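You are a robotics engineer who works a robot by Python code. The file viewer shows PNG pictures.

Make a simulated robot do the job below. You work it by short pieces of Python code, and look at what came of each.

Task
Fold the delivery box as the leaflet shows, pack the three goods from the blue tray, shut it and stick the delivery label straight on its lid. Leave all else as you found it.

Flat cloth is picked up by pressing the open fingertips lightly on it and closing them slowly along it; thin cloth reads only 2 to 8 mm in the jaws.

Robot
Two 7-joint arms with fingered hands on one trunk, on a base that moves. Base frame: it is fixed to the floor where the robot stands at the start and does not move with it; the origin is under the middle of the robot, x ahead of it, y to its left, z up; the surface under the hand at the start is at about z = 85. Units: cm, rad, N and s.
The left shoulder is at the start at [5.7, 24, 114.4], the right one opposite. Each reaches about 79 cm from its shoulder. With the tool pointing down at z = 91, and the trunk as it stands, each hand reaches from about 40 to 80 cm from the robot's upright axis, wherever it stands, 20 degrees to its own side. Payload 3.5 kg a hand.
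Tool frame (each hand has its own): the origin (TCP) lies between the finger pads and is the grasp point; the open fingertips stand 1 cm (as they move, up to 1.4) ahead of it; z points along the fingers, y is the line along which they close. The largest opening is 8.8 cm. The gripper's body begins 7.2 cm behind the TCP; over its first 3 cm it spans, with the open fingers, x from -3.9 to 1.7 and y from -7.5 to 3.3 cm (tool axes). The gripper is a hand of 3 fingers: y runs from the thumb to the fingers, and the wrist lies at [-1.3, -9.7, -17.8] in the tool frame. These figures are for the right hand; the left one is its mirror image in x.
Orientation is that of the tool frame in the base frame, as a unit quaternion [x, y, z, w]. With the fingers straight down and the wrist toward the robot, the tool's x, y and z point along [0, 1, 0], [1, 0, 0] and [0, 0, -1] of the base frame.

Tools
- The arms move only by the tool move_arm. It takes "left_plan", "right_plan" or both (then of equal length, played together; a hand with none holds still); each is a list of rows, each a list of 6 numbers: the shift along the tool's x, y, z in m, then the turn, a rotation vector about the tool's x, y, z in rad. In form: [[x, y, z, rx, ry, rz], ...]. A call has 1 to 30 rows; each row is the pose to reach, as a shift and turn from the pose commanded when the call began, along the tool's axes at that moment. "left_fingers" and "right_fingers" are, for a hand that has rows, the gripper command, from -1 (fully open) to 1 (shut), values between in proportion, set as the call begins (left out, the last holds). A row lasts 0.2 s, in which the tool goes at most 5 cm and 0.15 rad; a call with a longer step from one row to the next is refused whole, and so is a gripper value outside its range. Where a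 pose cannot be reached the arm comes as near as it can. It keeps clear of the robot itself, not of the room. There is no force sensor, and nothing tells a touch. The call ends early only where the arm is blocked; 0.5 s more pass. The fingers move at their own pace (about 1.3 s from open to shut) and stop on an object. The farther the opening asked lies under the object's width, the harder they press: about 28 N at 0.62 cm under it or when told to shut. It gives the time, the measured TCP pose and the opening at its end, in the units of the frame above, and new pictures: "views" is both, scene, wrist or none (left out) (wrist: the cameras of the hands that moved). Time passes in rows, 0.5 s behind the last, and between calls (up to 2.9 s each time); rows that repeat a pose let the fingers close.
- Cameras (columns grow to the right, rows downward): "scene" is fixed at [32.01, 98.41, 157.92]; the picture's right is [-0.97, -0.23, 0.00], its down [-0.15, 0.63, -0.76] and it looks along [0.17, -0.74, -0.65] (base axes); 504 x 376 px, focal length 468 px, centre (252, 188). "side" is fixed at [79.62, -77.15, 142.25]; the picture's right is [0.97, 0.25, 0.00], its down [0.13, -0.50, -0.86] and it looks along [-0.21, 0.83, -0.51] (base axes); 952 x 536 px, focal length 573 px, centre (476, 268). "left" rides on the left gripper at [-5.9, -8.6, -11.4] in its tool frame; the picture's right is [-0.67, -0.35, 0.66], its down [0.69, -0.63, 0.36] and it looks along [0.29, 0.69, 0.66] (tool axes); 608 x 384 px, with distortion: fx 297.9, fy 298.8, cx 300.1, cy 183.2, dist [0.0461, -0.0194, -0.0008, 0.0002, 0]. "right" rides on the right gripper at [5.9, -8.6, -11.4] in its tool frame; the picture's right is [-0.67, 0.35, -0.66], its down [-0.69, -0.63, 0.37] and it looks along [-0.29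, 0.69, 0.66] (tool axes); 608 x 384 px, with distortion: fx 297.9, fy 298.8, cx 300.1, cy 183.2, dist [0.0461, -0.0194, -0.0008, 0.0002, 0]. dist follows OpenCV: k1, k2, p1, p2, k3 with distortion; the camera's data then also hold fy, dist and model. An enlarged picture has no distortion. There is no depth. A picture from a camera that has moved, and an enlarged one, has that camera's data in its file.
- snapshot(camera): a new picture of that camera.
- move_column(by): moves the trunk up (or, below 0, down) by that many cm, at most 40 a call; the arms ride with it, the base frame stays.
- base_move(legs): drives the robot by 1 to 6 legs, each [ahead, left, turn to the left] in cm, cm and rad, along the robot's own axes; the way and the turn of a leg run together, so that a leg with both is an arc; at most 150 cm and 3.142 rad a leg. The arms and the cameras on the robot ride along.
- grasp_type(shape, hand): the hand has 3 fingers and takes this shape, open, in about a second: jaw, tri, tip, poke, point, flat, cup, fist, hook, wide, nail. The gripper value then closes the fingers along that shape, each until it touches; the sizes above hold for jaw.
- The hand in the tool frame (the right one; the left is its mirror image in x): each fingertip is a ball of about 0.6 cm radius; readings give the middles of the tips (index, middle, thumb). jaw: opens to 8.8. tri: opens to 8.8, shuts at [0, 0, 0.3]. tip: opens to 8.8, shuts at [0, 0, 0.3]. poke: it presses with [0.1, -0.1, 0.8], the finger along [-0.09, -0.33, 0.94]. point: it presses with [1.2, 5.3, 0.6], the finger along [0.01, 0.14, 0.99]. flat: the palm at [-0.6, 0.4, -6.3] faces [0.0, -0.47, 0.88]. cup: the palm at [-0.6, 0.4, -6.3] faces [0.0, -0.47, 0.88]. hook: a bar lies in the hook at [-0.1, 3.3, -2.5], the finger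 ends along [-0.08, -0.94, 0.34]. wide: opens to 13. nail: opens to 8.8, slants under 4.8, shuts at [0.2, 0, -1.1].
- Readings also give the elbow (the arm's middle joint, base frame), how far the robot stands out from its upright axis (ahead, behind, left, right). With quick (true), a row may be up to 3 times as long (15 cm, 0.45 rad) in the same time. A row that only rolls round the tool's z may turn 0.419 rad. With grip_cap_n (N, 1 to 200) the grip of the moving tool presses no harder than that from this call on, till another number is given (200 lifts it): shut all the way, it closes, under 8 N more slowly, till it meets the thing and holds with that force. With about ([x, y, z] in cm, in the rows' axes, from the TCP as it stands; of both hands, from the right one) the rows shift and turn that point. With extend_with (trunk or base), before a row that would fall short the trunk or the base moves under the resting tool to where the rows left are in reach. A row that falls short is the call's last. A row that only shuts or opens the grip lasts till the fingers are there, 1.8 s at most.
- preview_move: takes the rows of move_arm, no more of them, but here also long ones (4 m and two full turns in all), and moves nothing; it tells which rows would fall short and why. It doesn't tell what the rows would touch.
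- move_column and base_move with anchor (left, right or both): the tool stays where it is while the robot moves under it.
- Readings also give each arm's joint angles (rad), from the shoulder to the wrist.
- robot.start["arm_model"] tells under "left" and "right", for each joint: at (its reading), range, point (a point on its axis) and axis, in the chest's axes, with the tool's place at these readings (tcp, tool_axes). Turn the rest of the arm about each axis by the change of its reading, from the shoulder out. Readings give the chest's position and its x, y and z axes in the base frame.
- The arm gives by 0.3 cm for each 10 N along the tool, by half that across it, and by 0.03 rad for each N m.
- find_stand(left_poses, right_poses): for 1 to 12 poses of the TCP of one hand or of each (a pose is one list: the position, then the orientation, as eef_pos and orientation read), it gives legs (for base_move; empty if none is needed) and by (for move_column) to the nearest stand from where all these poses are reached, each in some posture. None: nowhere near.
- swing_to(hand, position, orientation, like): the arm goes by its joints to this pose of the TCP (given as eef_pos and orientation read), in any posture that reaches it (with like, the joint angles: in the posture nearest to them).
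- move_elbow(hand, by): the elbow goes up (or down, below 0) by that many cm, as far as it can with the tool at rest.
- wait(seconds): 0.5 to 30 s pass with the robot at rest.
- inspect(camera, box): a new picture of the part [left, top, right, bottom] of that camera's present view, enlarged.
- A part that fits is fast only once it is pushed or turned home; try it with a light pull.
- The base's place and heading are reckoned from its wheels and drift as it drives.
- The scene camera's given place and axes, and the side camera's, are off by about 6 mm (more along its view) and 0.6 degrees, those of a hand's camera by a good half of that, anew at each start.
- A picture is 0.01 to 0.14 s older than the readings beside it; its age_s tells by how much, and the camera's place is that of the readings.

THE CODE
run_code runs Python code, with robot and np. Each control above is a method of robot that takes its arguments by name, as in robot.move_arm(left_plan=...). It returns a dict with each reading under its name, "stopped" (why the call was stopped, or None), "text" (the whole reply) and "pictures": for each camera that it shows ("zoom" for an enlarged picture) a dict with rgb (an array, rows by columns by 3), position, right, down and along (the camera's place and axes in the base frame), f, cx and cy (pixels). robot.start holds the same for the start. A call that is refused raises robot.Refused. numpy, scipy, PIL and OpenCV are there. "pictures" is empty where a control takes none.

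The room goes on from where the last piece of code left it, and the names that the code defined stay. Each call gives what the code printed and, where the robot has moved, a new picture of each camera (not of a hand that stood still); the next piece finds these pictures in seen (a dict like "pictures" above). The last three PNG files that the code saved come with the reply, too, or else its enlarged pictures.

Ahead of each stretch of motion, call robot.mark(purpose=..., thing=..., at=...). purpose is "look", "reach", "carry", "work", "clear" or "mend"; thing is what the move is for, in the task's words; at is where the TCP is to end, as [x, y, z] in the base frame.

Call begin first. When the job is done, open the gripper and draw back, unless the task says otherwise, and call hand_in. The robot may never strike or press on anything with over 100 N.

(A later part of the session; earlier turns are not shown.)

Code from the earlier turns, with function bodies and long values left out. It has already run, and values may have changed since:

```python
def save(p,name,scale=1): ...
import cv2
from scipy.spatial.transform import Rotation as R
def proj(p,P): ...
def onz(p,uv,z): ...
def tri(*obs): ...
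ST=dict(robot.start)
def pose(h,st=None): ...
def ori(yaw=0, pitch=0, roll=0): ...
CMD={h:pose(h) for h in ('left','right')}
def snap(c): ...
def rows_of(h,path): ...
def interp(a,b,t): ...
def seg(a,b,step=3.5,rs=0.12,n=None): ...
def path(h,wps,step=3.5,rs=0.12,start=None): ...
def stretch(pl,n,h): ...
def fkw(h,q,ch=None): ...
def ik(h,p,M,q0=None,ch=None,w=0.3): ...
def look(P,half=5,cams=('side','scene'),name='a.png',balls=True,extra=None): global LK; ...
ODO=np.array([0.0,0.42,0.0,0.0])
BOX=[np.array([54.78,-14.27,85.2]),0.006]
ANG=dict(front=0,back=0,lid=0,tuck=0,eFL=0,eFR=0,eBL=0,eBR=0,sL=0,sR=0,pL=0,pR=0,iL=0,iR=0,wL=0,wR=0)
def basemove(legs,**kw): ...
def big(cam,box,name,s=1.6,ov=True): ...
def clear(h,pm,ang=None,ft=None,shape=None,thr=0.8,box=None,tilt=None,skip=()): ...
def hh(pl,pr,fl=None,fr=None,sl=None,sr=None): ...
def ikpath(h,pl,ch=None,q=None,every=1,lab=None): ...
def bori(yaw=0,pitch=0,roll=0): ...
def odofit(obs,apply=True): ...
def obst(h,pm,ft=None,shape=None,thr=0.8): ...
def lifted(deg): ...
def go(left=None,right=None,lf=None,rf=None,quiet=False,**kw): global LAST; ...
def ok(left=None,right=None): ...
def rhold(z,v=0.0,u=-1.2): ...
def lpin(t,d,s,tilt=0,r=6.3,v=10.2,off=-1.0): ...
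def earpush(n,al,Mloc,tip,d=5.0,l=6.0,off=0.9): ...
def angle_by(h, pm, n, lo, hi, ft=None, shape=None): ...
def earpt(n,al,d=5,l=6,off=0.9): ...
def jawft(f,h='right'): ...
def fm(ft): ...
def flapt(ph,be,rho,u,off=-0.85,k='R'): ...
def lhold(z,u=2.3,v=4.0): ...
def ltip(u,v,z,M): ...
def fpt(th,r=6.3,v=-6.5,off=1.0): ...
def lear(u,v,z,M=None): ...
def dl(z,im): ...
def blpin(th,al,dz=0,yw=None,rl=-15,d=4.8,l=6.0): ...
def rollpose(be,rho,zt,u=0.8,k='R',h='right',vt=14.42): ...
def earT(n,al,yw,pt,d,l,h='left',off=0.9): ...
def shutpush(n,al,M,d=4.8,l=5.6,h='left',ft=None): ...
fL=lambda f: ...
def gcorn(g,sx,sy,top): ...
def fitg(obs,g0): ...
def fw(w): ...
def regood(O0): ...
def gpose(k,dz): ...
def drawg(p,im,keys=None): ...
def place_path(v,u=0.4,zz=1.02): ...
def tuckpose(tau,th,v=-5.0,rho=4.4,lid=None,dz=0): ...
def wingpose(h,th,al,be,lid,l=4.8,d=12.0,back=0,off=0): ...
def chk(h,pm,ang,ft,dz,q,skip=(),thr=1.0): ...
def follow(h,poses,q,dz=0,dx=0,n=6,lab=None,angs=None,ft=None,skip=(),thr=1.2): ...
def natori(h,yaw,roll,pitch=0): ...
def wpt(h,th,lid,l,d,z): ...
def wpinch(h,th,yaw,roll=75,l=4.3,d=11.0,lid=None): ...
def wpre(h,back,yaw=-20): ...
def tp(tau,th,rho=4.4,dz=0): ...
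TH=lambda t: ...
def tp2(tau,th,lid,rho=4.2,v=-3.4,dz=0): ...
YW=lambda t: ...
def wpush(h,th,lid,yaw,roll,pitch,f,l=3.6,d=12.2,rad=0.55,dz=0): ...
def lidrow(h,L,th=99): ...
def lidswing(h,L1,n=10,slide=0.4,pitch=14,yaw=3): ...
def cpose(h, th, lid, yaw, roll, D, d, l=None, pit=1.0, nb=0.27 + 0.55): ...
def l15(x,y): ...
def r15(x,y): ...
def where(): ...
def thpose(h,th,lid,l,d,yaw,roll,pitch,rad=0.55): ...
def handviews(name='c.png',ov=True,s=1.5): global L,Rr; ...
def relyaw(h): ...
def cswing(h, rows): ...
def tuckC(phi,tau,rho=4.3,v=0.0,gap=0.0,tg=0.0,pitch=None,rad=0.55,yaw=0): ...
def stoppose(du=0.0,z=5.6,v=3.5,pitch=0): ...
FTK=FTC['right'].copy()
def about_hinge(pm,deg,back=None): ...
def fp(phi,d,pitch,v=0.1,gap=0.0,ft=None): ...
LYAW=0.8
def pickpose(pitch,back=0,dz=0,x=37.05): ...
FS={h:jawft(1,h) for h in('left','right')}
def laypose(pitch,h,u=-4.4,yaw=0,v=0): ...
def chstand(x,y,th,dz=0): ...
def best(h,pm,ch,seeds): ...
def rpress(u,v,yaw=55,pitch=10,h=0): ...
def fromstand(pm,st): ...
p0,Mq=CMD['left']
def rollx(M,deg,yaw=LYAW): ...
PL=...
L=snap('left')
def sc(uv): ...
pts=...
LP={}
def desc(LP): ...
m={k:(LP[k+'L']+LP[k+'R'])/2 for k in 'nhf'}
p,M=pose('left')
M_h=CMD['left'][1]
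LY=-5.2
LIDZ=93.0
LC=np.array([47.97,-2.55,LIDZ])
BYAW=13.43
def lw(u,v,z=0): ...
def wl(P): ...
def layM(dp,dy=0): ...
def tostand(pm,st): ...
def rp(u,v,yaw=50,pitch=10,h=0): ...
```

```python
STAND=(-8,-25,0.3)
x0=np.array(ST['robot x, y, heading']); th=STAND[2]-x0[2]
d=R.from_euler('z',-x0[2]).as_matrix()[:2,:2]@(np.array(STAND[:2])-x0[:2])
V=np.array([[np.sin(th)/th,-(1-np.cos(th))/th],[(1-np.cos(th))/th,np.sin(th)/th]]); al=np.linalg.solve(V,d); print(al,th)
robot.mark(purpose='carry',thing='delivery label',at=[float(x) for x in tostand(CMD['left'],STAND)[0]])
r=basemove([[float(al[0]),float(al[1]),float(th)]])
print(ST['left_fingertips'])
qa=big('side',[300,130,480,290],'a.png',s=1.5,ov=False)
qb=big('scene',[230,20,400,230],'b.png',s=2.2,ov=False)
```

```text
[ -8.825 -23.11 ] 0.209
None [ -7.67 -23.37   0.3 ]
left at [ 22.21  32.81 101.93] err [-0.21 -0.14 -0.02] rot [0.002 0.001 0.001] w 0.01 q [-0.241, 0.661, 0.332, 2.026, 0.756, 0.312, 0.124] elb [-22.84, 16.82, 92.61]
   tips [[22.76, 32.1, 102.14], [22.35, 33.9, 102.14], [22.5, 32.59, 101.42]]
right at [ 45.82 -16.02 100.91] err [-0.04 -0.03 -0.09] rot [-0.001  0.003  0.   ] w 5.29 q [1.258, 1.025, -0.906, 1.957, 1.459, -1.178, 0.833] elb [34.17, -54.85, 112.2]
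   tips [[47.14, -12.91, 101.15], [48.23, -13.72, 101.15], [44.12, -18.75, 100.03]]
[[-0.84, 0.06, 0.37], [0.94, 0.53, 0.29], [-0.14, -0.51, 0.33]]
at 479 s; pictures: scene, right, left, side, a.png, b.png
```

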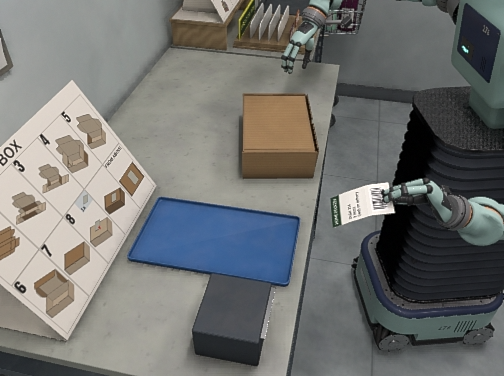

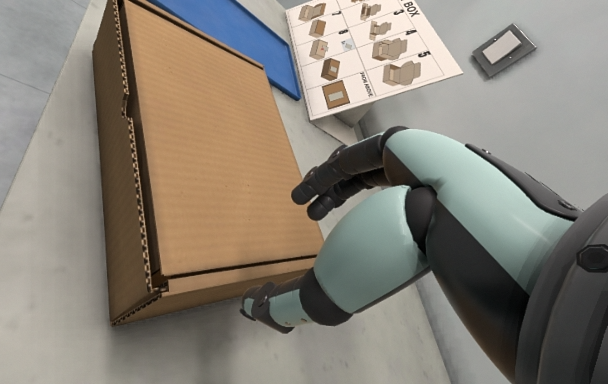

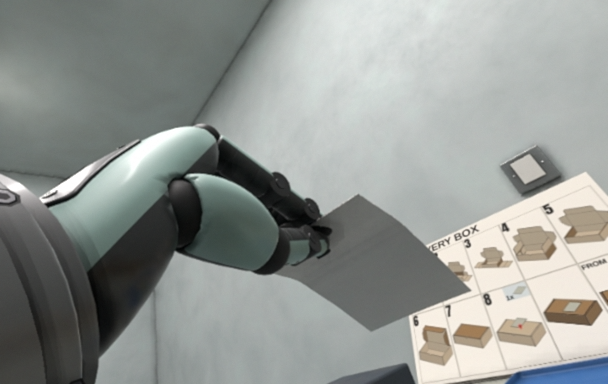

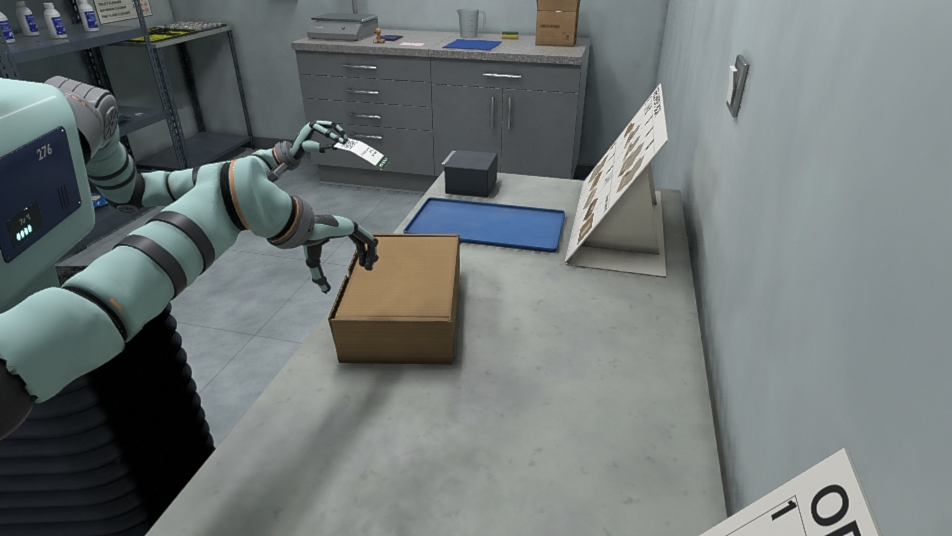

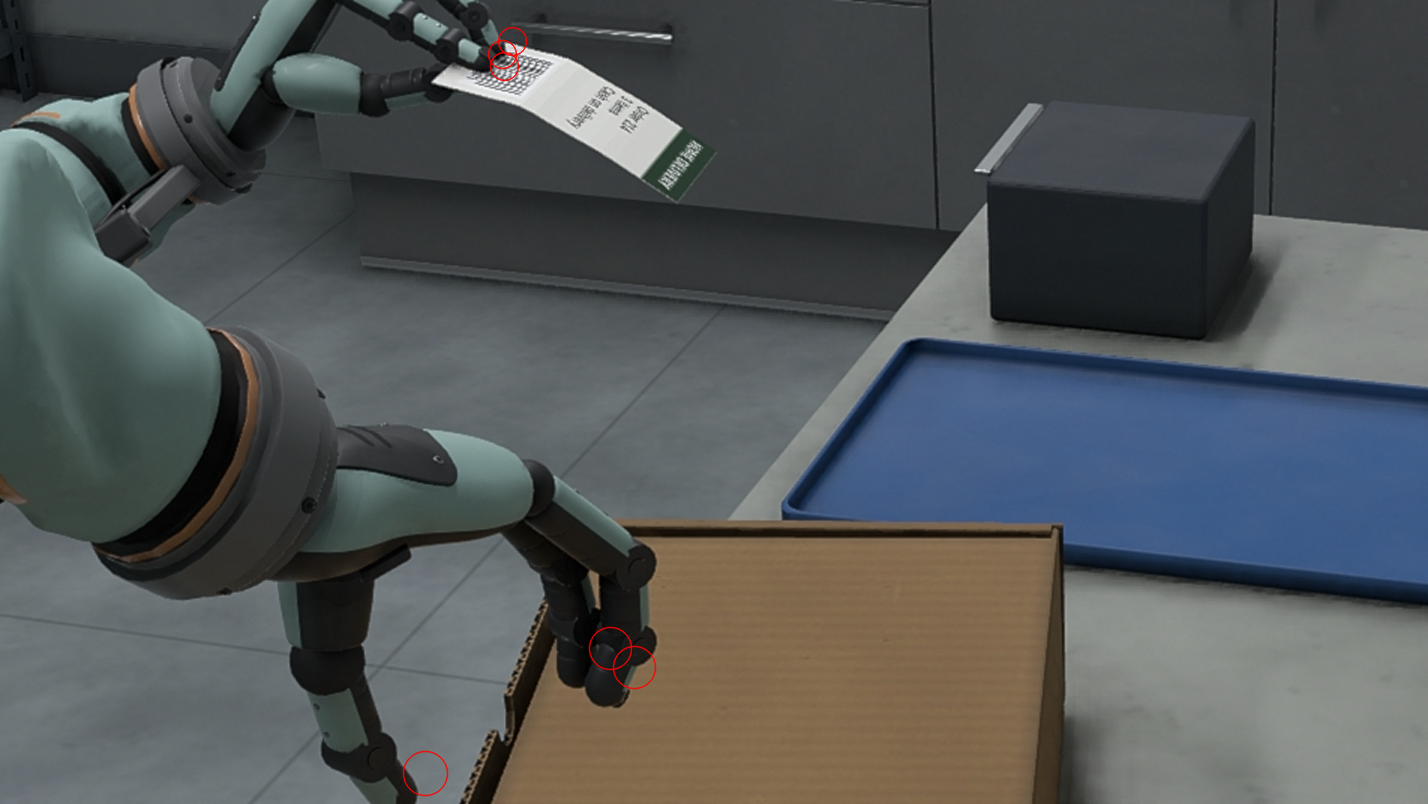

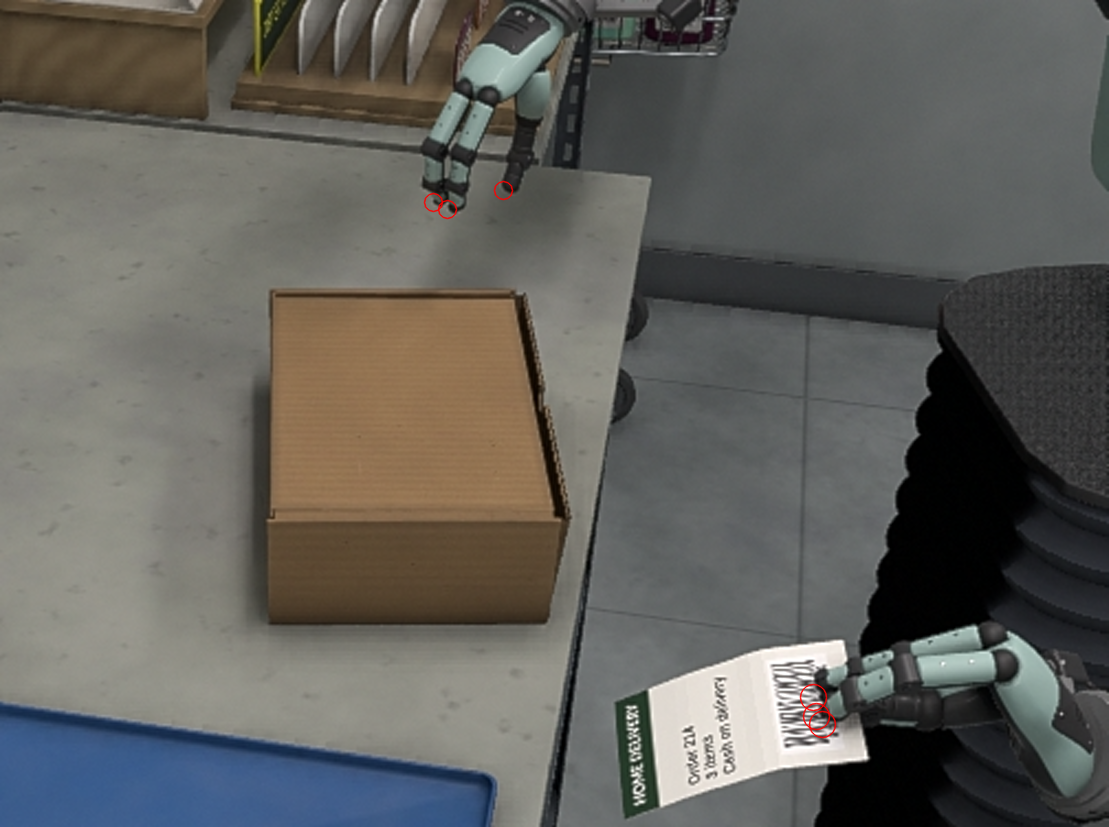

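```python
look(pose('right')[0],half=6,name='a.png'); LKR=dict(LK)
look(pose('left')[0]+[3,1,-1],half=8,name='b.png'); LKL=dict(LK)
```

```text
at 479 s; pictures: a.png, b.png
```

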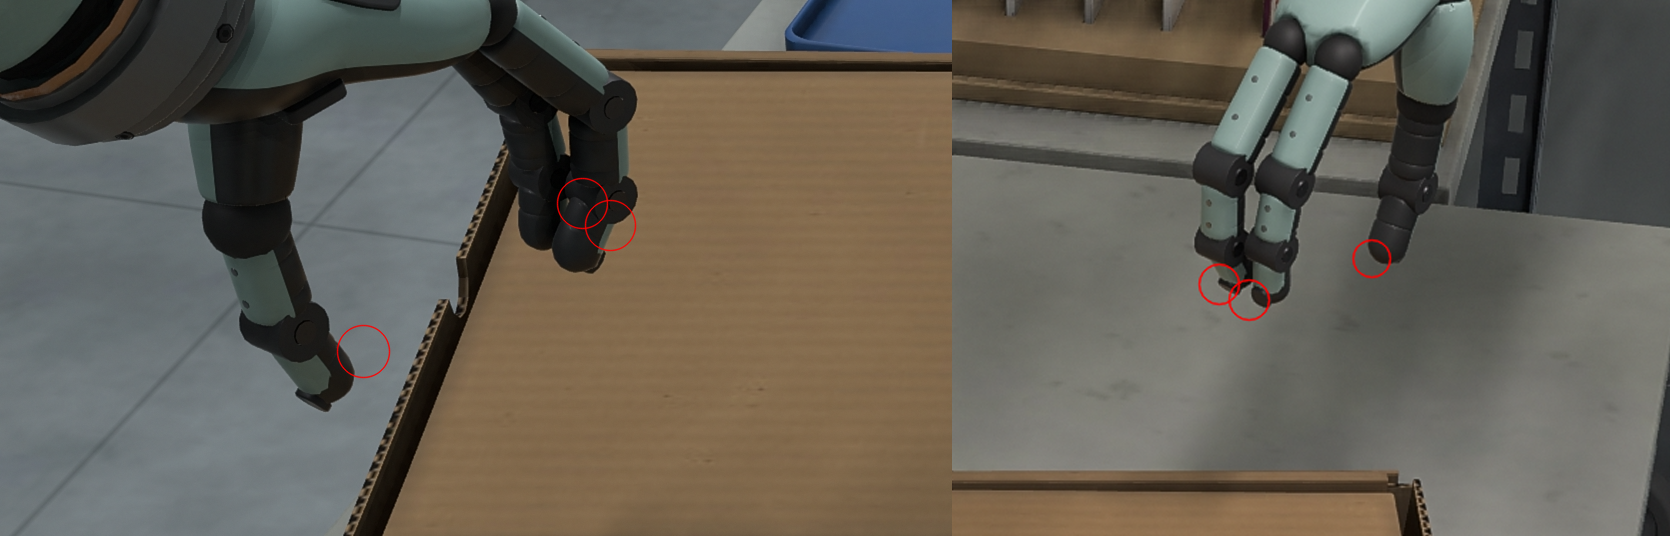

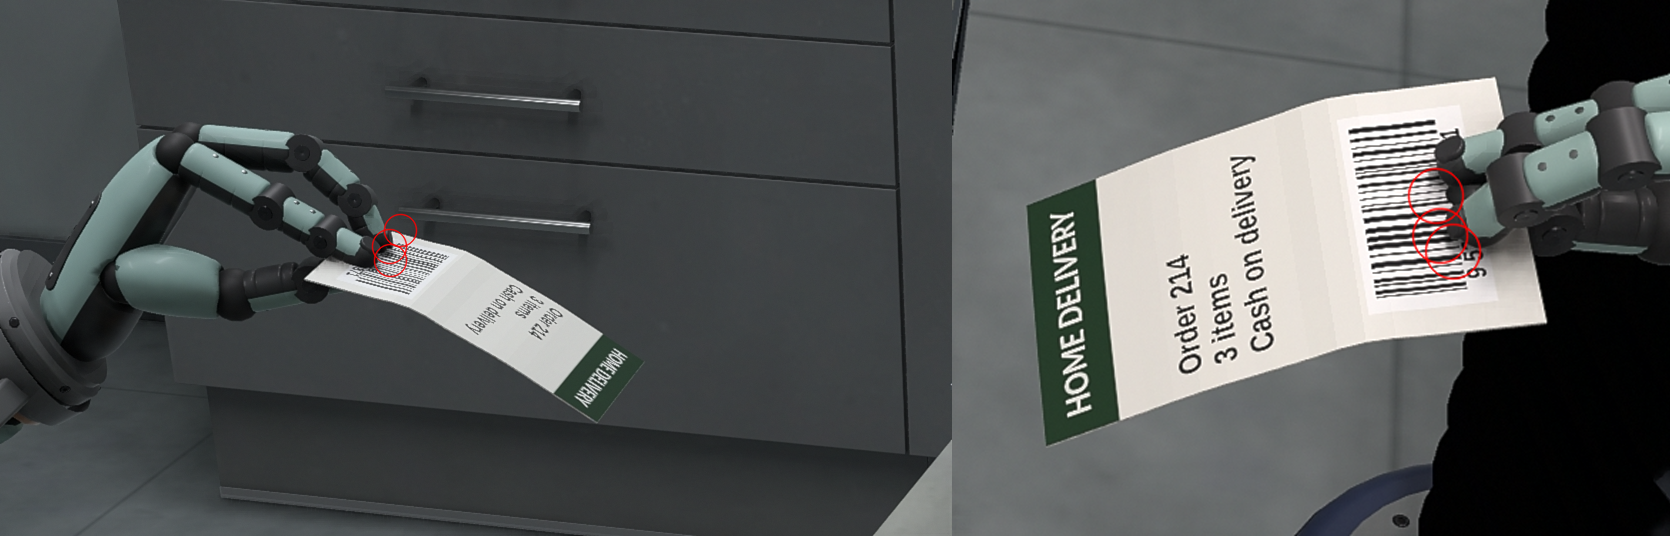

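```python
O0=ODO.copy(); B0=[BOX[0].copy(),BOX[1]]
pts={'nR':((304,280),(1495,78)),'nL':((392,231),(1546,323)),'hR':((409,306),(1331,98)),'hL':((462,250),(1366,342)),'fR':((598,423),(1027,206)),'fL':((644,363),(1047,445))}
LP={}
for k,(a,b) in pts.items():
    X,r=tri((LKL['side'],a),(LKL['scene'],sc(b))); LP[k]=X; print(k,np.round(X,2),r)
obs=[(LKR['side'],(545,222),'right',0),(LKR['side'],(579,243),'right',1),(LKR['side'],(331,375),'right',2),
     (LKR['scene'],sc((1269,286)),'right',0),(LKR['scene'],sc((1235,272)),'right',1),(LKR['scene'],sc((1388,246)),'right',2),
     (LKL['side'],(366,249),'left',0),(LKL['scene'],sc((1455,174)),'left',0),(LKL['scene'],sc((1466,218)),'left',1)]
odofit(obs); regood(O0)
def re(P):
    c=np.array([55,-15,85.]); Rz=R.from_euler('z',ODO[3]-O0[3]).as_matrix(); return Rz@(P-c-O0[:3])+c+ODO[:3]
LC=re(LC); BYAW+=np.degrees(ODO[3]-O0[3]); LP={k:re(v) for k,v in LP.items()}
print('lid',LC,BYAW); desc(LP)
m={k:(LP[k+'L']+LP[k+'R'])/2 for k in 'nhf'}
for a,b in ('nh','hf'):
    d=m[b]-m[a]; print(a,b,'len %.2f yaw %.1f slope %.1f'%(np.linalg.norm(d),np.degrees(np.arctan2(d[1],d[0])),np.degrees(np.arcsin(d[2]/np.linalg.norm(d)))))
p,M=pose('left'); LT={k:(v-p)@M for k,v in LP.items()}; print({k:np.round(v,2).tolist() for k,v in LT.items()})
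```

```text
nR [ 21.53  27.75 102.23] [0.03 0.03]
nL [ 20.71  35.56 101.66] [0.47 0.47]
hR [ 25.13  28.35 101.4 ] [0.06 0.06]
hL [ 23.89  35.78 100.89] [0.07 0.07]
fR [31.63 29.1  97.37] [0.05 0.05]
fL [30.41 36.52 96.86] [0.05 0.05]
odo change [0.385 1.018 0.   ] res [ 0.13 -0.01 -0.01  0.03 -0.08 -0.07 -0.05  0.02  0.06 -0.04  0.01 -0.01  0.05  0.2  -0.04 -0.11  0.1   0.14  0.  ]
ODO [ 0.129  0.569  0.    -0.   ] [array([48.333, -1.616, 85.2  ]), np.float64(0.23407364093254873)]
lid [48.352 -1.534 93.   ] 13.44553159353427
n mid [ 21.49  32.67 101.94] len 7.87 yaw 6.0 roll -4.1
h mid [ 24.88  33.08 101.15] len 7.55 yaw 9.5 roll -3.9
f mid [31.39 33.82 97.12] len 7.53 yaw 9.4 roll -3.9
n h len 3.51 yaw 6.9 slope -13.1
h f len 7.69 yaw 6.5 slope -31.6
{'nR': [-3.82, -0.91, -1.06], 'nL': [3.85, 0.69, -0.39], 'hR': [-3.82, -1.11, 2.68], 'hL': [3.58, 0.38, 2.86], 'fR': [-3.47, -3.99, 9.8], 'fL': [3.91, -2.5, 9.99]}
at 479 s; pictures: none, as the robot has not moved
```

```python
def labframe(LP):
    m={k:(LP[k+'L']+LP[k+'R'])/2 for k in 'hf'}
    y=LP['fL']-LP['fR']+LP['hL']-LP['hR']; y/=np.linalg.norm(y)
    # mend y so that it is square to the long edges
    ax=m['f']-m['h']; ax/=np.linalg.norm(ax)
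    print('squareness %.1f deg'%np.degrees(np.arcsin(y@ax)))
    return y,m
y,m=labframe(LP)
x=LP['hR']-LP['nR']; x=x-y*(x@y); x/=np.linalg.norm(x)
p,M=pose('left'); RL=M.T@np.c_[x,y,np.cross(x,y)]
print('slope',np.degrees(np.arcsin(x[2])))
hoff=(m['h']-p)@M@RL; foff=(m['f']-p)@M@RL; print('hinge, far in label frame from TCP',hoff,foff)
def layR(slope,dy=0): return R.from_euler('z',BYAW+dy,degrees=True).as_matrix()@R.from_euler('y',slope,degrees=True).as_matrix()
def layM(slope,dy=0): return layR(slope,dy)@RL.T
hover=(lw(5.7,0,2.2)-layR(13)@foff,layM(13)); print(np.round(wl(hover[0]),2))
c0=CMD['left']
PL=path('left',[((31,23,102.5),interp(c0,hover,0.35)[1]),((39.5,10,102),interp(c0,hover,0.75)[1]),(hover[0]+[-0.3,3,1],hover[1]),(hover[0],hover[1],2)],step=3.6,rs=0.1)
print(len(PL),ok(left=PL))
ANG['lid']=88.0; ANG['back']=92.4
print([hh(a,CMD['right'],FS['left'],FTK) for a in PL[-4:]],clear('left',PL[-1],ft=FS['left'],thr=3))
```

```text
squareness -0.4 deg
slope -12.615612699804228
hinge, far in label frame from TCP [ 2.789 -0.122 -0.186] [10.058 -0.181 -2.699]
[-3.49  0.18  7.09]
every row is in reach
left fingertips at the last pose, as now bent (base frame): [[45.3, -2.8, 100.1], [44.8, -1.1, 100.2], [45.0, -2.3, 99.4]]
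14 True
['cam/tip0 14.5', 'cam/tip2 11.8', 'f0/f0 10.5', 'f0/f0 9.1']
at 479 s; pictures: scene, side
```

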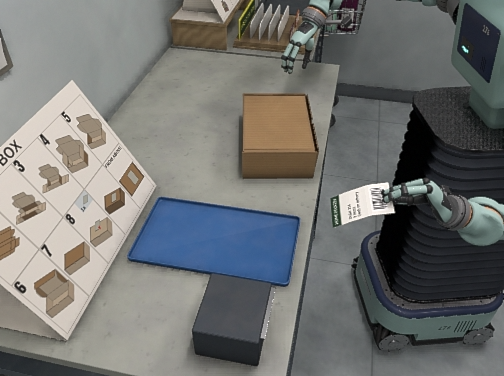

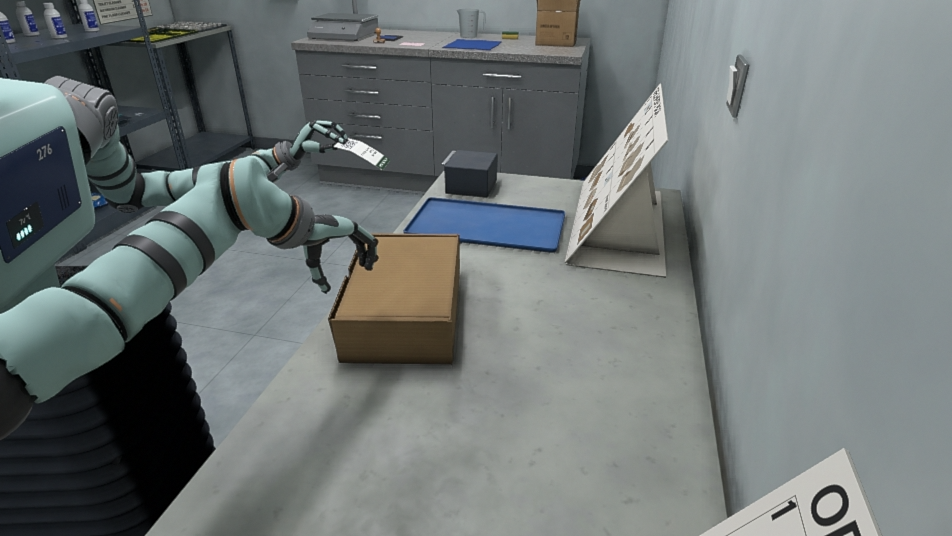

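```python
robot.mark(purpose='carry',thing='delivery label',at=[float(x) for x in hover[0]])
go(left=PL); print(ST['left_fingertips'])
def tgtov(z,im):
    C=np.array([lw(-5.71,-3.81),lw(5.71,-3.81),lw(5.71,3.81),lw(-5.71,3.81)]); uv=proj(z,C)
    im=np.ascontiguousarray(im); cv2.polylines(im,[np.round(uv*8).astype(np.int32)],True,(0,255,255),1,cv2.LINE_AA,3); return im
look(lw(0,0,3),half=10,name='a.png',balls=False,extra=tgtov)
Rr=snap('right'); L=snap('left')
save(np.hstack([cv2.resize(tgtov(P,P['rgb'].copy()),None,fx=1.5,fy=1.5,interpolation=cv2.INTER_CUBIC) for P in (L,Rr)]),'b.png')
```

```text
NOTE ["left joints allow a turn about the tool's z of: [2.618, -0.873]"]
left at [44.68 -2.17 99.9 ] err [-0.23  0.   -0.19] rot [-0.002  0.006 -0.001] w 0.01 q [0.522, 0.206, -0.714, 1.77, 1.342, 1.115, -1.733] elb [2.88, 7.92, 87.29]
   tips [[45.28, -2.85, 100.05], [44.62, -1.07, 100.19], [44.99, -2.39, 99.42]]
[[-0.84, 0.06, 0.37], [0.99, 0.53, 0.17], [-0.2, -0.48, 0.33]]
at 483 s; pictures: scene, left, side, a.png, b.png
```

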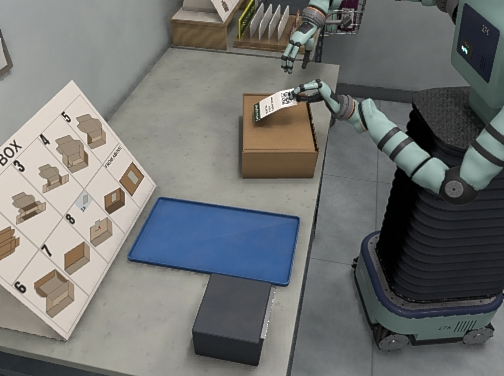

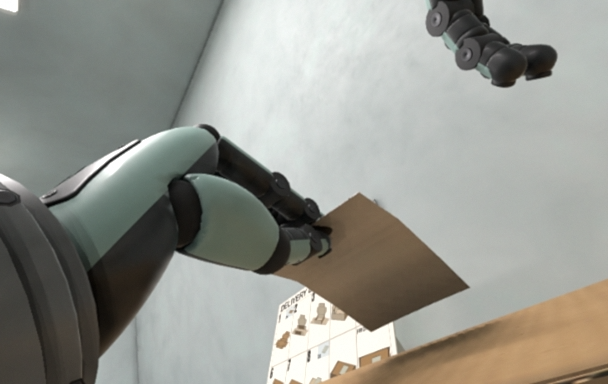

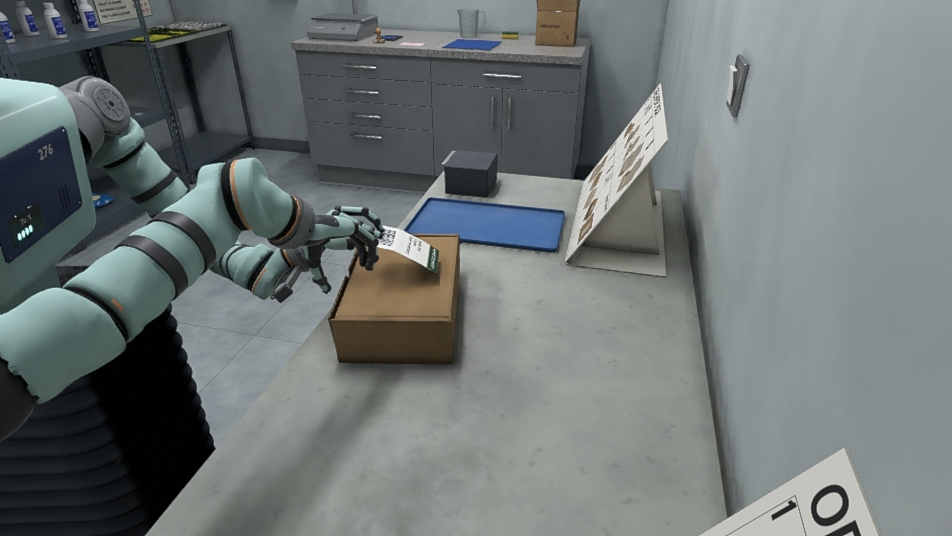

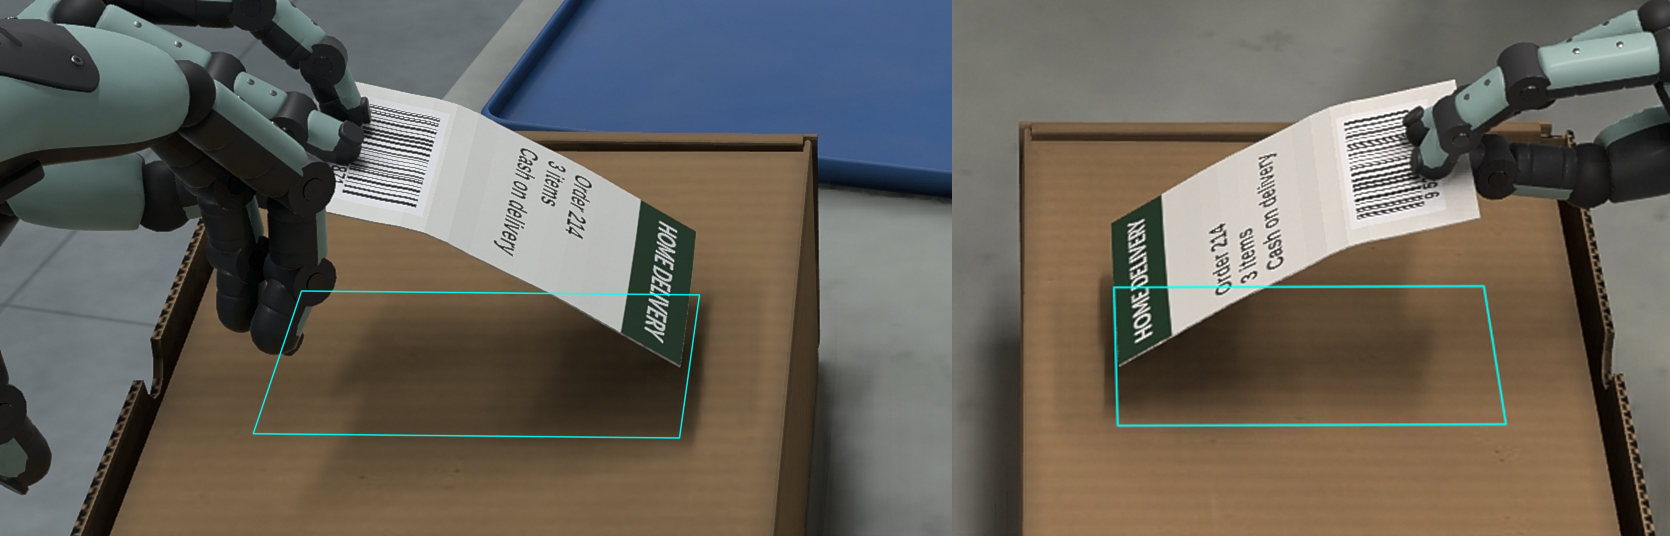

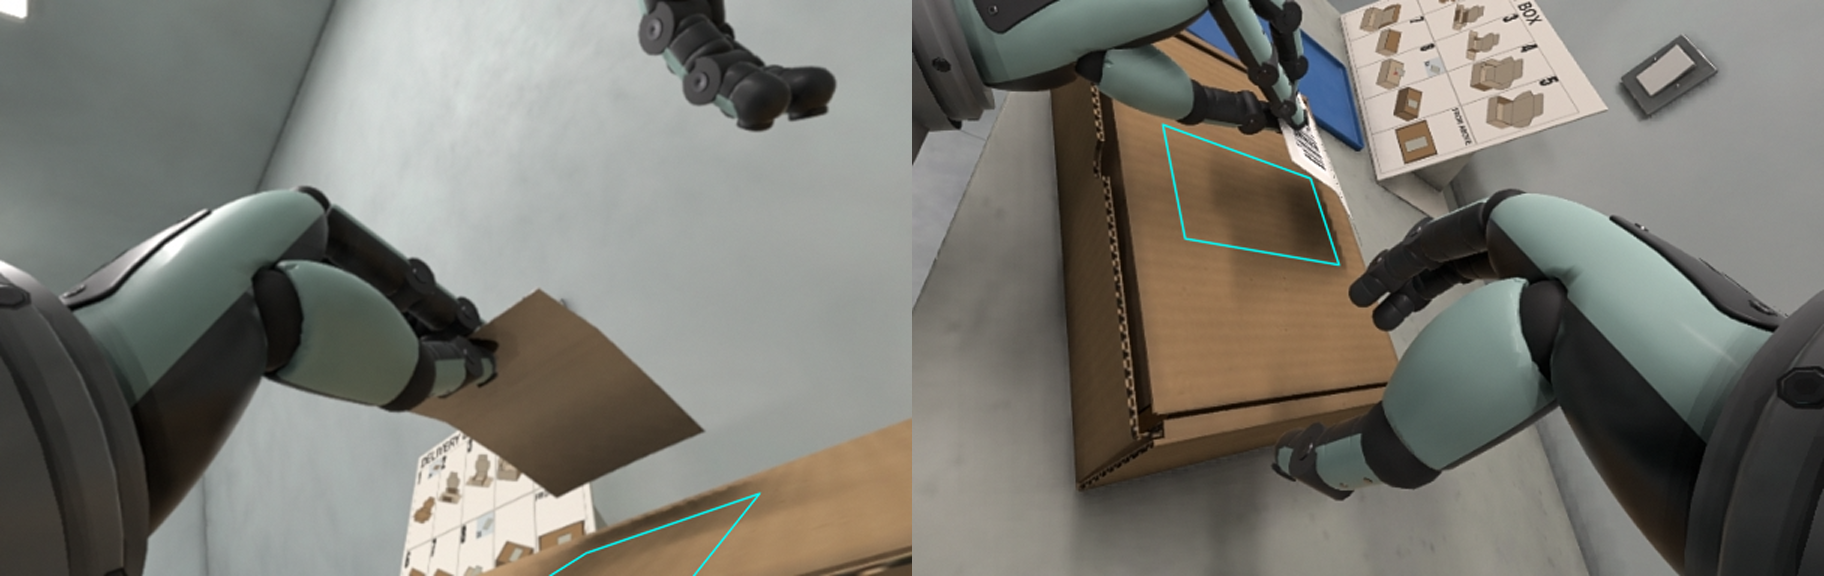

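```python
pts={'hR':((426,232),(1331,107)),'hL':((456,103),(1346,244)),'fR':((680,366),(1111,224)),'fL':((695,232),(1119,366)),'gR':((621,332),(1162,196)),'gL':((641,200),(1172,335)),'nL':((357,82),(1480,217))}
LP={}
for k,(a,b) in pts.items():
    X,r=tri((LK['side'],a),(LK['scene'],sc(b))); LP[k]=X; print(k,np.round(wl(X),2),r)
print('nR',np.round(wl(onz(LK['scene'],sc((1455,80)),LP['nL'][2])),2),np.round(wl(onz(LK['scene'],sc((1480,217)),LP['hL'][2]+0.83)),2))
print('TCP',np.round(wl(pose('left')[0]),2),np.round(wl(CMD['left'][0]),2))
print('lid BR',np.round(wl(onz(LK['scene'],sc((1025,141)),93.05)),2),'BL',np.round(wl(onz(LK['side'],(806,152),93.05)),2))
```

```text
hR [-0.68 -3.78  6.21] [0.06 0.06]
hL [-0.8   3.75  6.08] [0.05 0.05]
fR [ 5.81 -3.8   2.23] [0.01 0.01]
fL [5.67 3.8  2.04] [0.01 0.01]
gR [ 4.28 -3.75  3.23] [0.02 0.02]
gL [4.16 3.77 3.07] [0.01 0.01]
nL [-4.03  3.8   6.82] [0.49 0.49]
nR [-4.45 -4.31  6.82] [-4.51  3.71  6.91]
TCP [-3.72  0.24  6.9 ] [-3.49  0.18  7.09]
lid BR [  8.46 -12.63   0.05] BL [ 8.4  12.5   0.05]
at 483 s; pictures: none, as the robot has not moved
```

```python
yv=LP['fL']-LP['fR']+LP['hL']-LP['hR']+LP['gL']-LP['gR']; yv/=np.linalg.norm(yv)
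Rl=CMD['left'][1]@RL; vdir=layR(0)[:,1]
cr=np.cross(yv,vdir); Rc=R.from_rotvec(cr).as_matrix(); print('corr deg',np.round(np.degrees(cr),2))
RL=(Rc@CMD['left'][1]).T@layR(13)
off=np.array([0.12,0,0.1])
def lp(u,h,s,v=0.22): return (lw(u+off[0],v,h+off[2]),layM(s))
PL=[lp(-3.7,5.8,13),lp(-3.72,4.8,13),lp(-4.0,4.3,15),lp(-4.25,3.8,17.5),lp(-4.5,3.1,21),lp(-4.62,2.4,24),lp(-4.65,1.95,27)]
def rq(u,v,yaw=45,h=0,ft=None):
    ft=FTK if ft is None else ft
    pt=np.degrees(np.arctan2(ft[:2,2].mean()-ft[2,2],ft[:2,1].mean()-ft[2,1]))
    M=ori(BYAW+yaw,pt); return (lw(u,v,0.58+h)-M@np.array([0,0,ft[2,2]]),M)
for yw in (35,45):
    pr=rq(2.9,0,yw); print(yw,np.round([wl(pr[0]+pr[1]@t) for t in FTK],2).tolist(),hh(PL[-1],pr,FS['left'],FTK))
    PR=path('right',[(lw(1.5,-8,7),ori(BYAW+yw,4)),rq(2.9,-0.5,yw,3.2),pr],step=2.5)
    print(ok(left=PL,right=PR))
print(clear('left',(PL[-1][0]+[0,0,0.33],PL[-1][1]),ft=FS['left'],thr=1.5))
```

```text
corr deg [ 1.14  0.27 -0.93]
35 [[5.24, 2.25, 0.47], [6.06, 1.15, 0.55], [0.17, -1.91, 0.51]] tip0/th 3.0
every row is in reach
left fingertips at the last pose, as now bent (base frame): [[44.3, -3.0, 95.0], [43.8, -1.3, 95.1], [43.9, -2.6, 94.4]]
right fingertips at the last pose, as now bent (base frame): [[52.9, 2.1, 93.4], [53.8, 1.1, 93.4], [48.9, -3.2, 93.3]]
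True
45 [[4.81, 2.62, 0.47], [5.81, 1.68, 0.55], [0.55, -2.35, 0.51]] tip0/th 3.5
every row is in reach
left fingertips at the last pose, as now bent (base frame): [[44.3, -3.0, 95.0], [43.8, -1.3, 95.1], [43.9, -2.6, 94.4]]
right fingertips at the last pose, as now bent (base frame): [[52.4, 2.3, 93.4], [53.5, 1.5, 93.4], [49.3, -3.5, 93.3]]
True
th-front 1.3, th-lid 0.8, tip2-lid 0.8, th-tuck 1.4
at 483 s; pictures: scene, side
```

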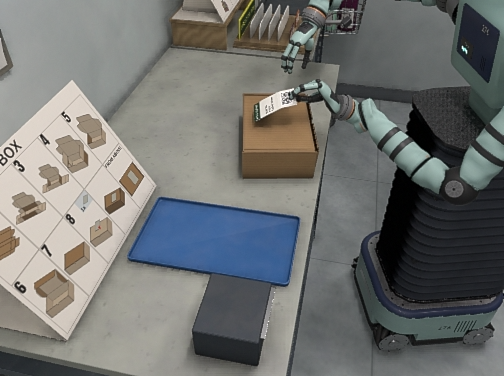

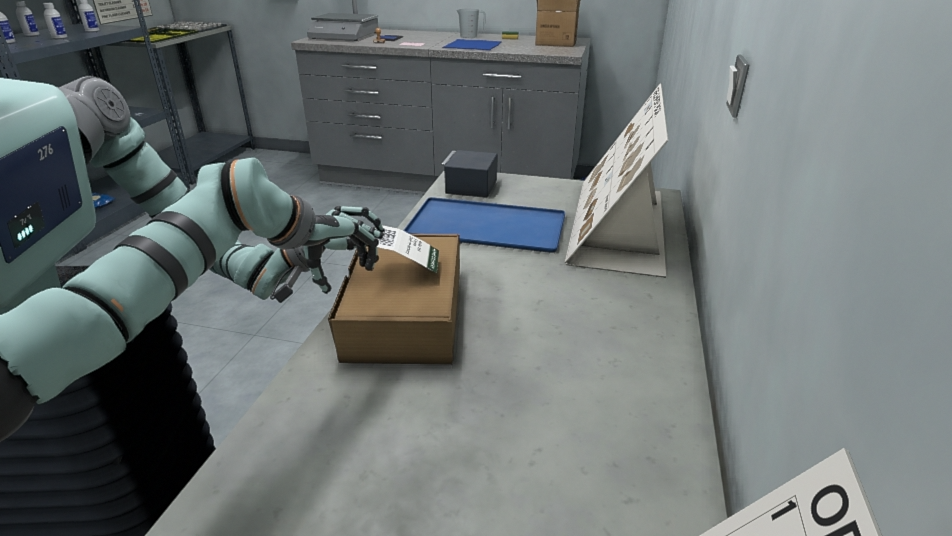

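```python
pre=rq(2.2,-5,50,4.0)
PR=path('right',[(lw(0.5,-10,7),ori(BYAW+48,4)),pre],step=1.6)
PR=stretch(PR,len(PL),'right') if len(PR)<len(PL) else PR
print(len(PR),len(PL),[hh(a,b,FS['left'],FTK) for a,b in zip(stretch(PL,max(len(PL),len(PR)),'left'),PR)])
assert ok(left=PL,right=PR)
robot.mark(purpose='carry',thing='delivery label (lay it on the lid)',at=[float(x) for x in PL[-1][0]])
go(left=PL,right=PR); print(ST['left_fingertips'],np.round(wl(pose('left')[0]),2))
look(lw(0,0,1),half=10,name='a.png',balls=False,extra=tgtov)
Rr=snap('right'); L=snap('left')
save(np.hstack([cv2.resize(tgtov(P,P['rgb'].copy()),None,fx=1.5,fy=1.5,interpolation=cv2.INTER_CUBIC) for P in (L,Rr)]),'b.png')
```

```text
9 7 ['f0/f0 8.7', 'f0/f0 8.4', 'tip0/tip0 8.2', 'tip0/tip0 8.3', 'tip0/tip0 8.7', 'tip0/tip0 8.2', 'tip0/tip0 7.8', 'tip0/tip0 7.3', 'tip0/tip0 7.1']
every row is in reach
left fingertips at the last pose, as now bent (base frame): [[44.3, -3.0, 95.0], [43.8, -1.3, 95.1], [43.9, -2.6, 94.4]]
right fingertips at the last pose, as now bent (base frame): [[52.6, -2.6, 97.4], [53.8, -3.3, 97.4], [50.1, -8.7, 97.3]]
NOTE ["left joints allow a turn about the tool's z of: [2.618, -0.698]", "right joints allow a turn about the tool's z of: [1.92, -0.873]"]
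left at [43.76 -2.3  94.96] err [-0.13  0.07 -0.09] rot [0.002 0.005 0.003] w 0.01 q [0.449, 0.209, -0.712, 1.845, 1.616, 1.101, -1.972] elb [0.5, 7.86, 86.71]
   tips [[44.45, -3.17, 95.15], [43.82, -1.32, 95.04], [44.13, -2.91, 94.58]]
right at [51.58 -5.79 97.83] err [-0.07  0.1   0.05] rot [-0.001 -0.001 -0.007] w 5.29 q [1.454, 0.606, -1.012, 1.312, 1.606, -1.243, 0.524] elb [36.46, -41.68, 112.12]
   tips [[52.69, -2.6, 97.56], [53.83, -3.34, 97.59], [50.03, -8.72, 97.44]]
[[-1.06, 0.18, 0.33], [0.89, 0.35, 0.24], [-0.63, -0.37, 0.34]] [-4.64  0.32  1.96]
at 486 s; pictures: scene, right, left, side, a.png, b.png
```

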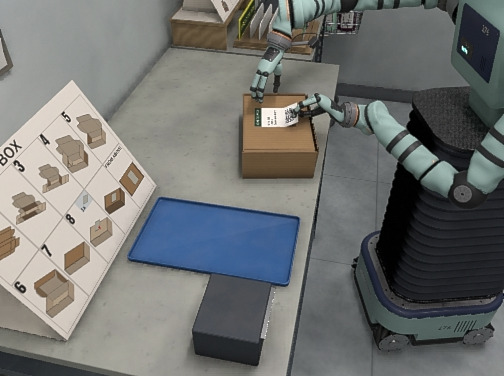

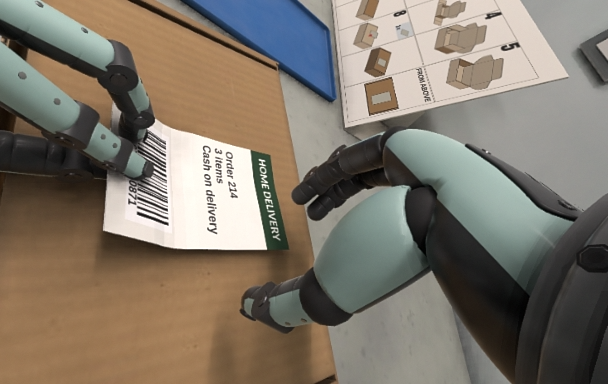

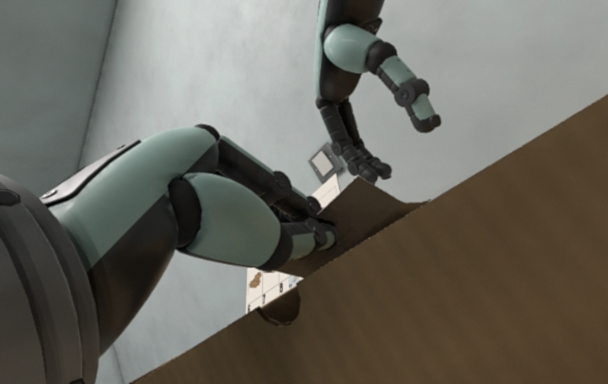

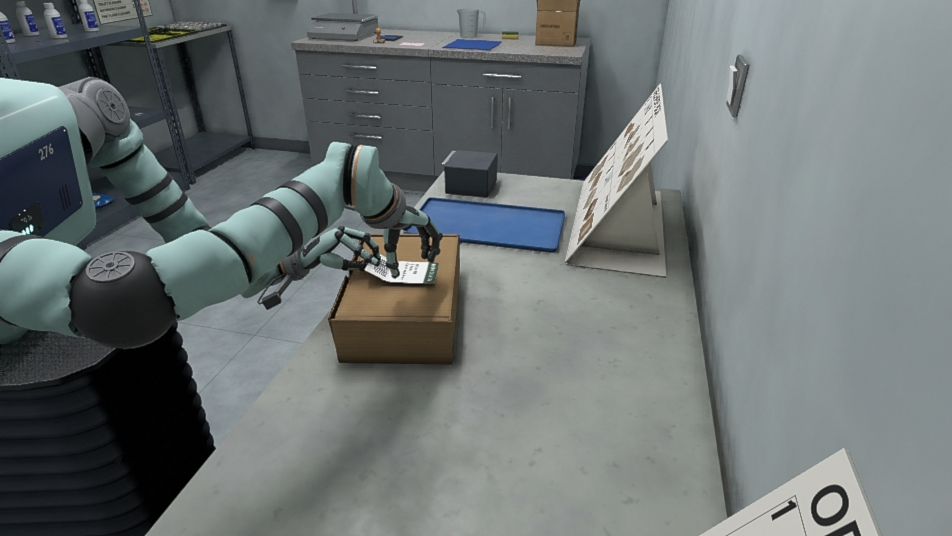

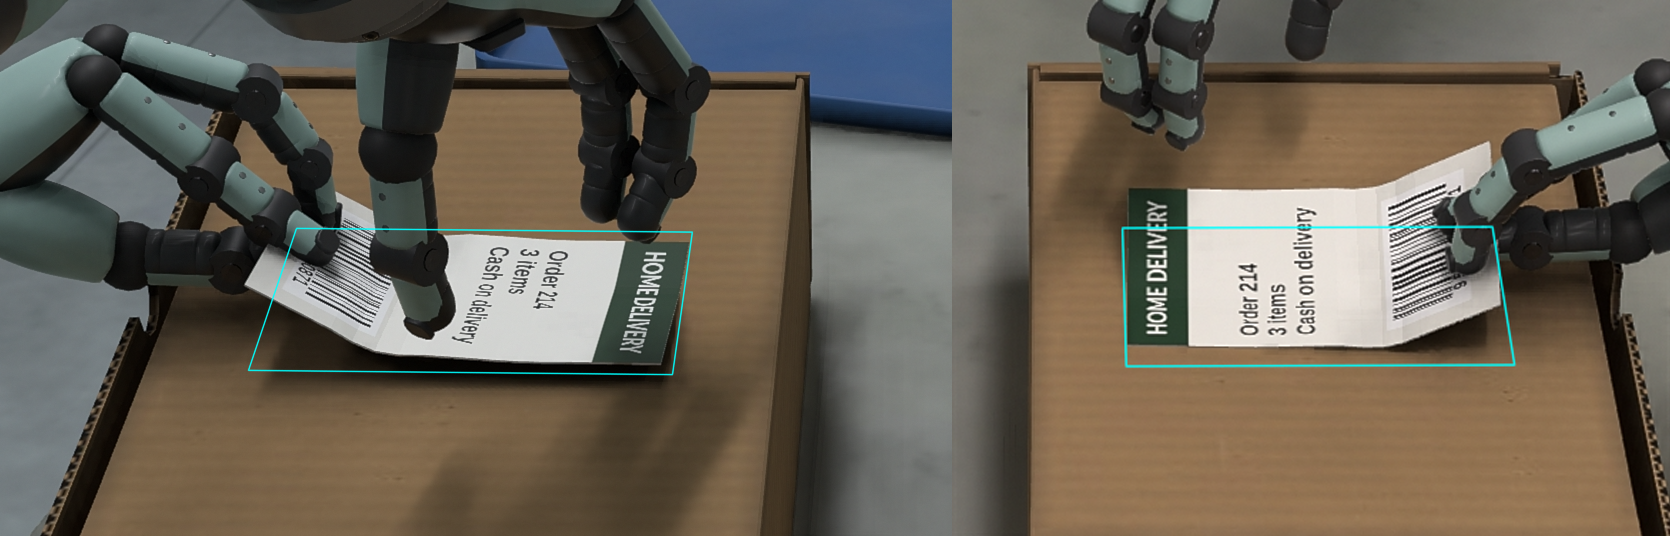

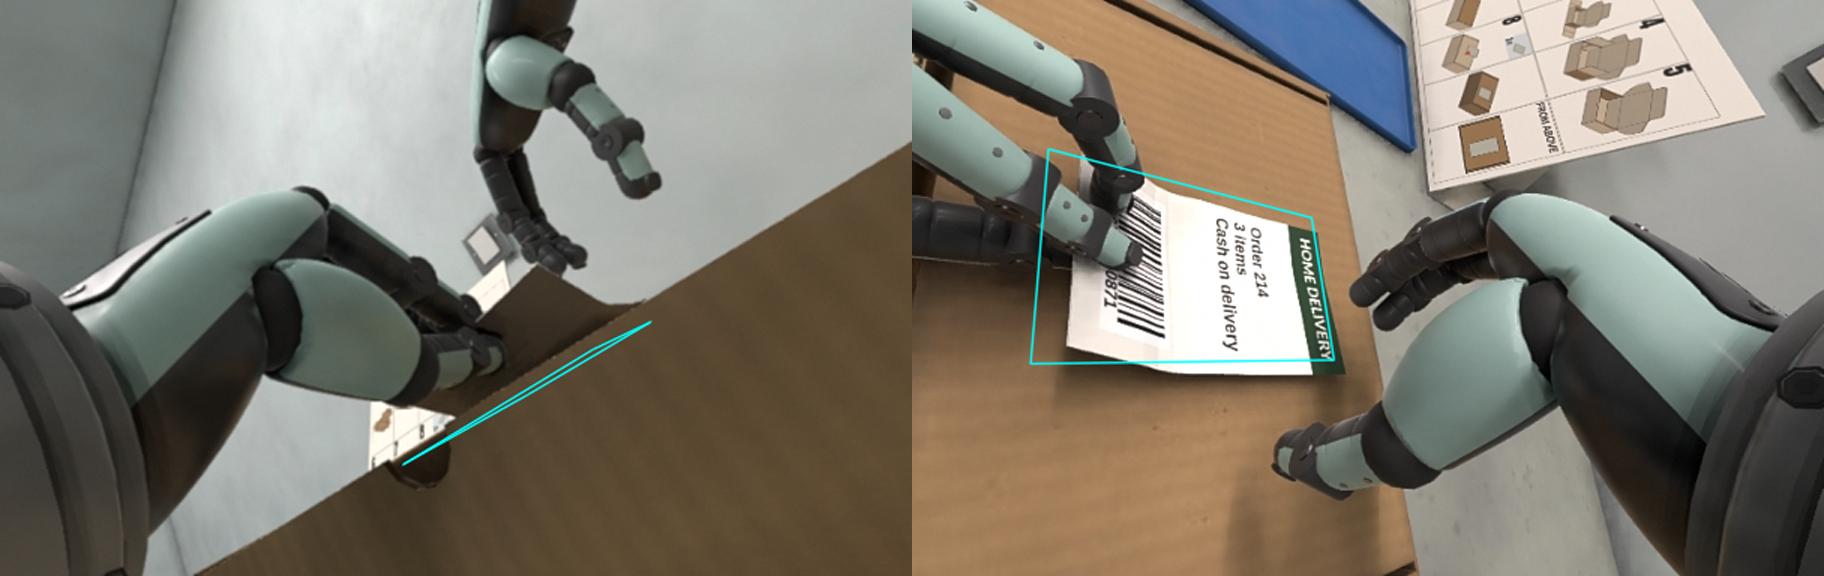

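```python
pts={'nR':((245,285),(1489,142)),'nL':((336,193),(1501,305)),'hR':((380,353),(1378,187)),'fR':((659,365),(1129,188)),'fL':((689,243),(1127,345)),'gR':((593,362),(1188,188)),'gL':((626,241),(1188,346))}
LP={}
for k,(a,b) in pts.items():
    X,r=tri((LK['side'],a),(LK['scene'],sc(b))); LP[k]=X; print(k,np.round(wl(X),2),r)
print('hL',np.round(wl(onz(LK['scene'],sc((1392,346)),93.3)),2))
```

```text
nR [-5.46 -4.07  2.82] [0.01 0.01]
nL [-4.8   3.28  1.58] [0.47 0.47]
hR [-2.08 -4.45  1.  ] [0.1 0.1]
fR [ 5.48 -4.71  0.85] [0.01 0.01]
fL [5.68 2.93 0.14] [0.02 0.02]
gR [ 3.69 -4.64  0.89] [0.02 0.02]
gL [3.88 3.   0.14] [0.01 0.01]
hL [-2.14  3.27  0.3 ]
at 486 s; pictures: none, as the robot has not moved
```

```python
c0=CMD['left']; U=layR(0)
Rc=R.from_euler('z',2.0,degrees=True).as_matrix()@R.from_rotvec(U[:,0]*np.radians(5.0)).as_matrix()
c1=(c0[0]+U@np.array([0.1,0.4,-0.15]),Rc@c0[1])
a=interp(c0,c1,0.35); b=interp(c0,c1,0.8)
PL=[(a[0]+[0,0,0.3],a[1]),(b[0]+[0,0,0.3],b[1]),c1]
PR=[rq(2.2,-3,50,3.4),rq(2.2,-1.2,50,2.7),rq(2.2,0,50,2.0)]
assert ok(left=PL,right=PR)
robot.mark(purpose='carry',thing='delivery label (centre it)',at=[float(x) for x in c1[0]])
go(left=PL,right=PR); print(ST['left_fingertips'],np.round(wl(pose('left')[0]),2))
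look(lw(0,0,1),half=10,name='a.png',balls=False,extra=tgtov)
Rr=snap('right'); L=snap('left')
save(np.hstack([cv2.resize(tgtov(P,P['rgb'].copy()),None,fx=1.5,fy=1.5,interpolation=cv2.INTER_CUBIC) for P in (L,Rr)]),'b.png')
```

```text
every row is in reach
left fingertips at the last pose, as now bent (base frame): [[44.5, -2.7, 94.8], [43.7, -1.0, 95.0], [44.0, -2.5, 94.3]]
right fingertips at the last pose, as now bent (base frame): [[51.4, 2.3, 95.4], [52.6, 1.6, 95.4], [48.9, -3.8, 95.3]]
NOTE ["left joints allow a turn about the tool's z of: [1.571, -0.698]", "right joints allow a turn about the tool's z of: [1.745, -0.698]"]
left at [43.66 -1.91 94.82] err [-0.24  0.05 -0.08] rot [-0.005  0.003 -0.001] w 0.01 q [0.463, 0.215, -0.728, 1.836, 1.592, 1.14, -2.049] elb [0.64, 7.81, 86.77]
   tips [[44.38, -2.38, 94.88], [43.69, -0.94, 94.98], [43.87, -2.2, 94.24]]
right at [50.33 -0.86 95.74] err [-0.16  0.17 -0.04] rot [-0.001 -0.001 -0.007] w 5.29 q [1.482, 0.452, -1.044, 1.175, 1.532, -1.197, 0.532] elb [35.68, -37.02, 111.3]
   tips [[51.44, 2.33, 95.47], [52.58, 1.59, 95.5], [48.78, -3.79, 95.35]]
[[-0.69, 0.22, 0.47], [0.89, 0.35, 0.24], [-0.3, -0.51, 0.33]] [-4.65  0.73  1.82]
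at 488 s; pictures: scene, right, left, side, a.png, b.png
```

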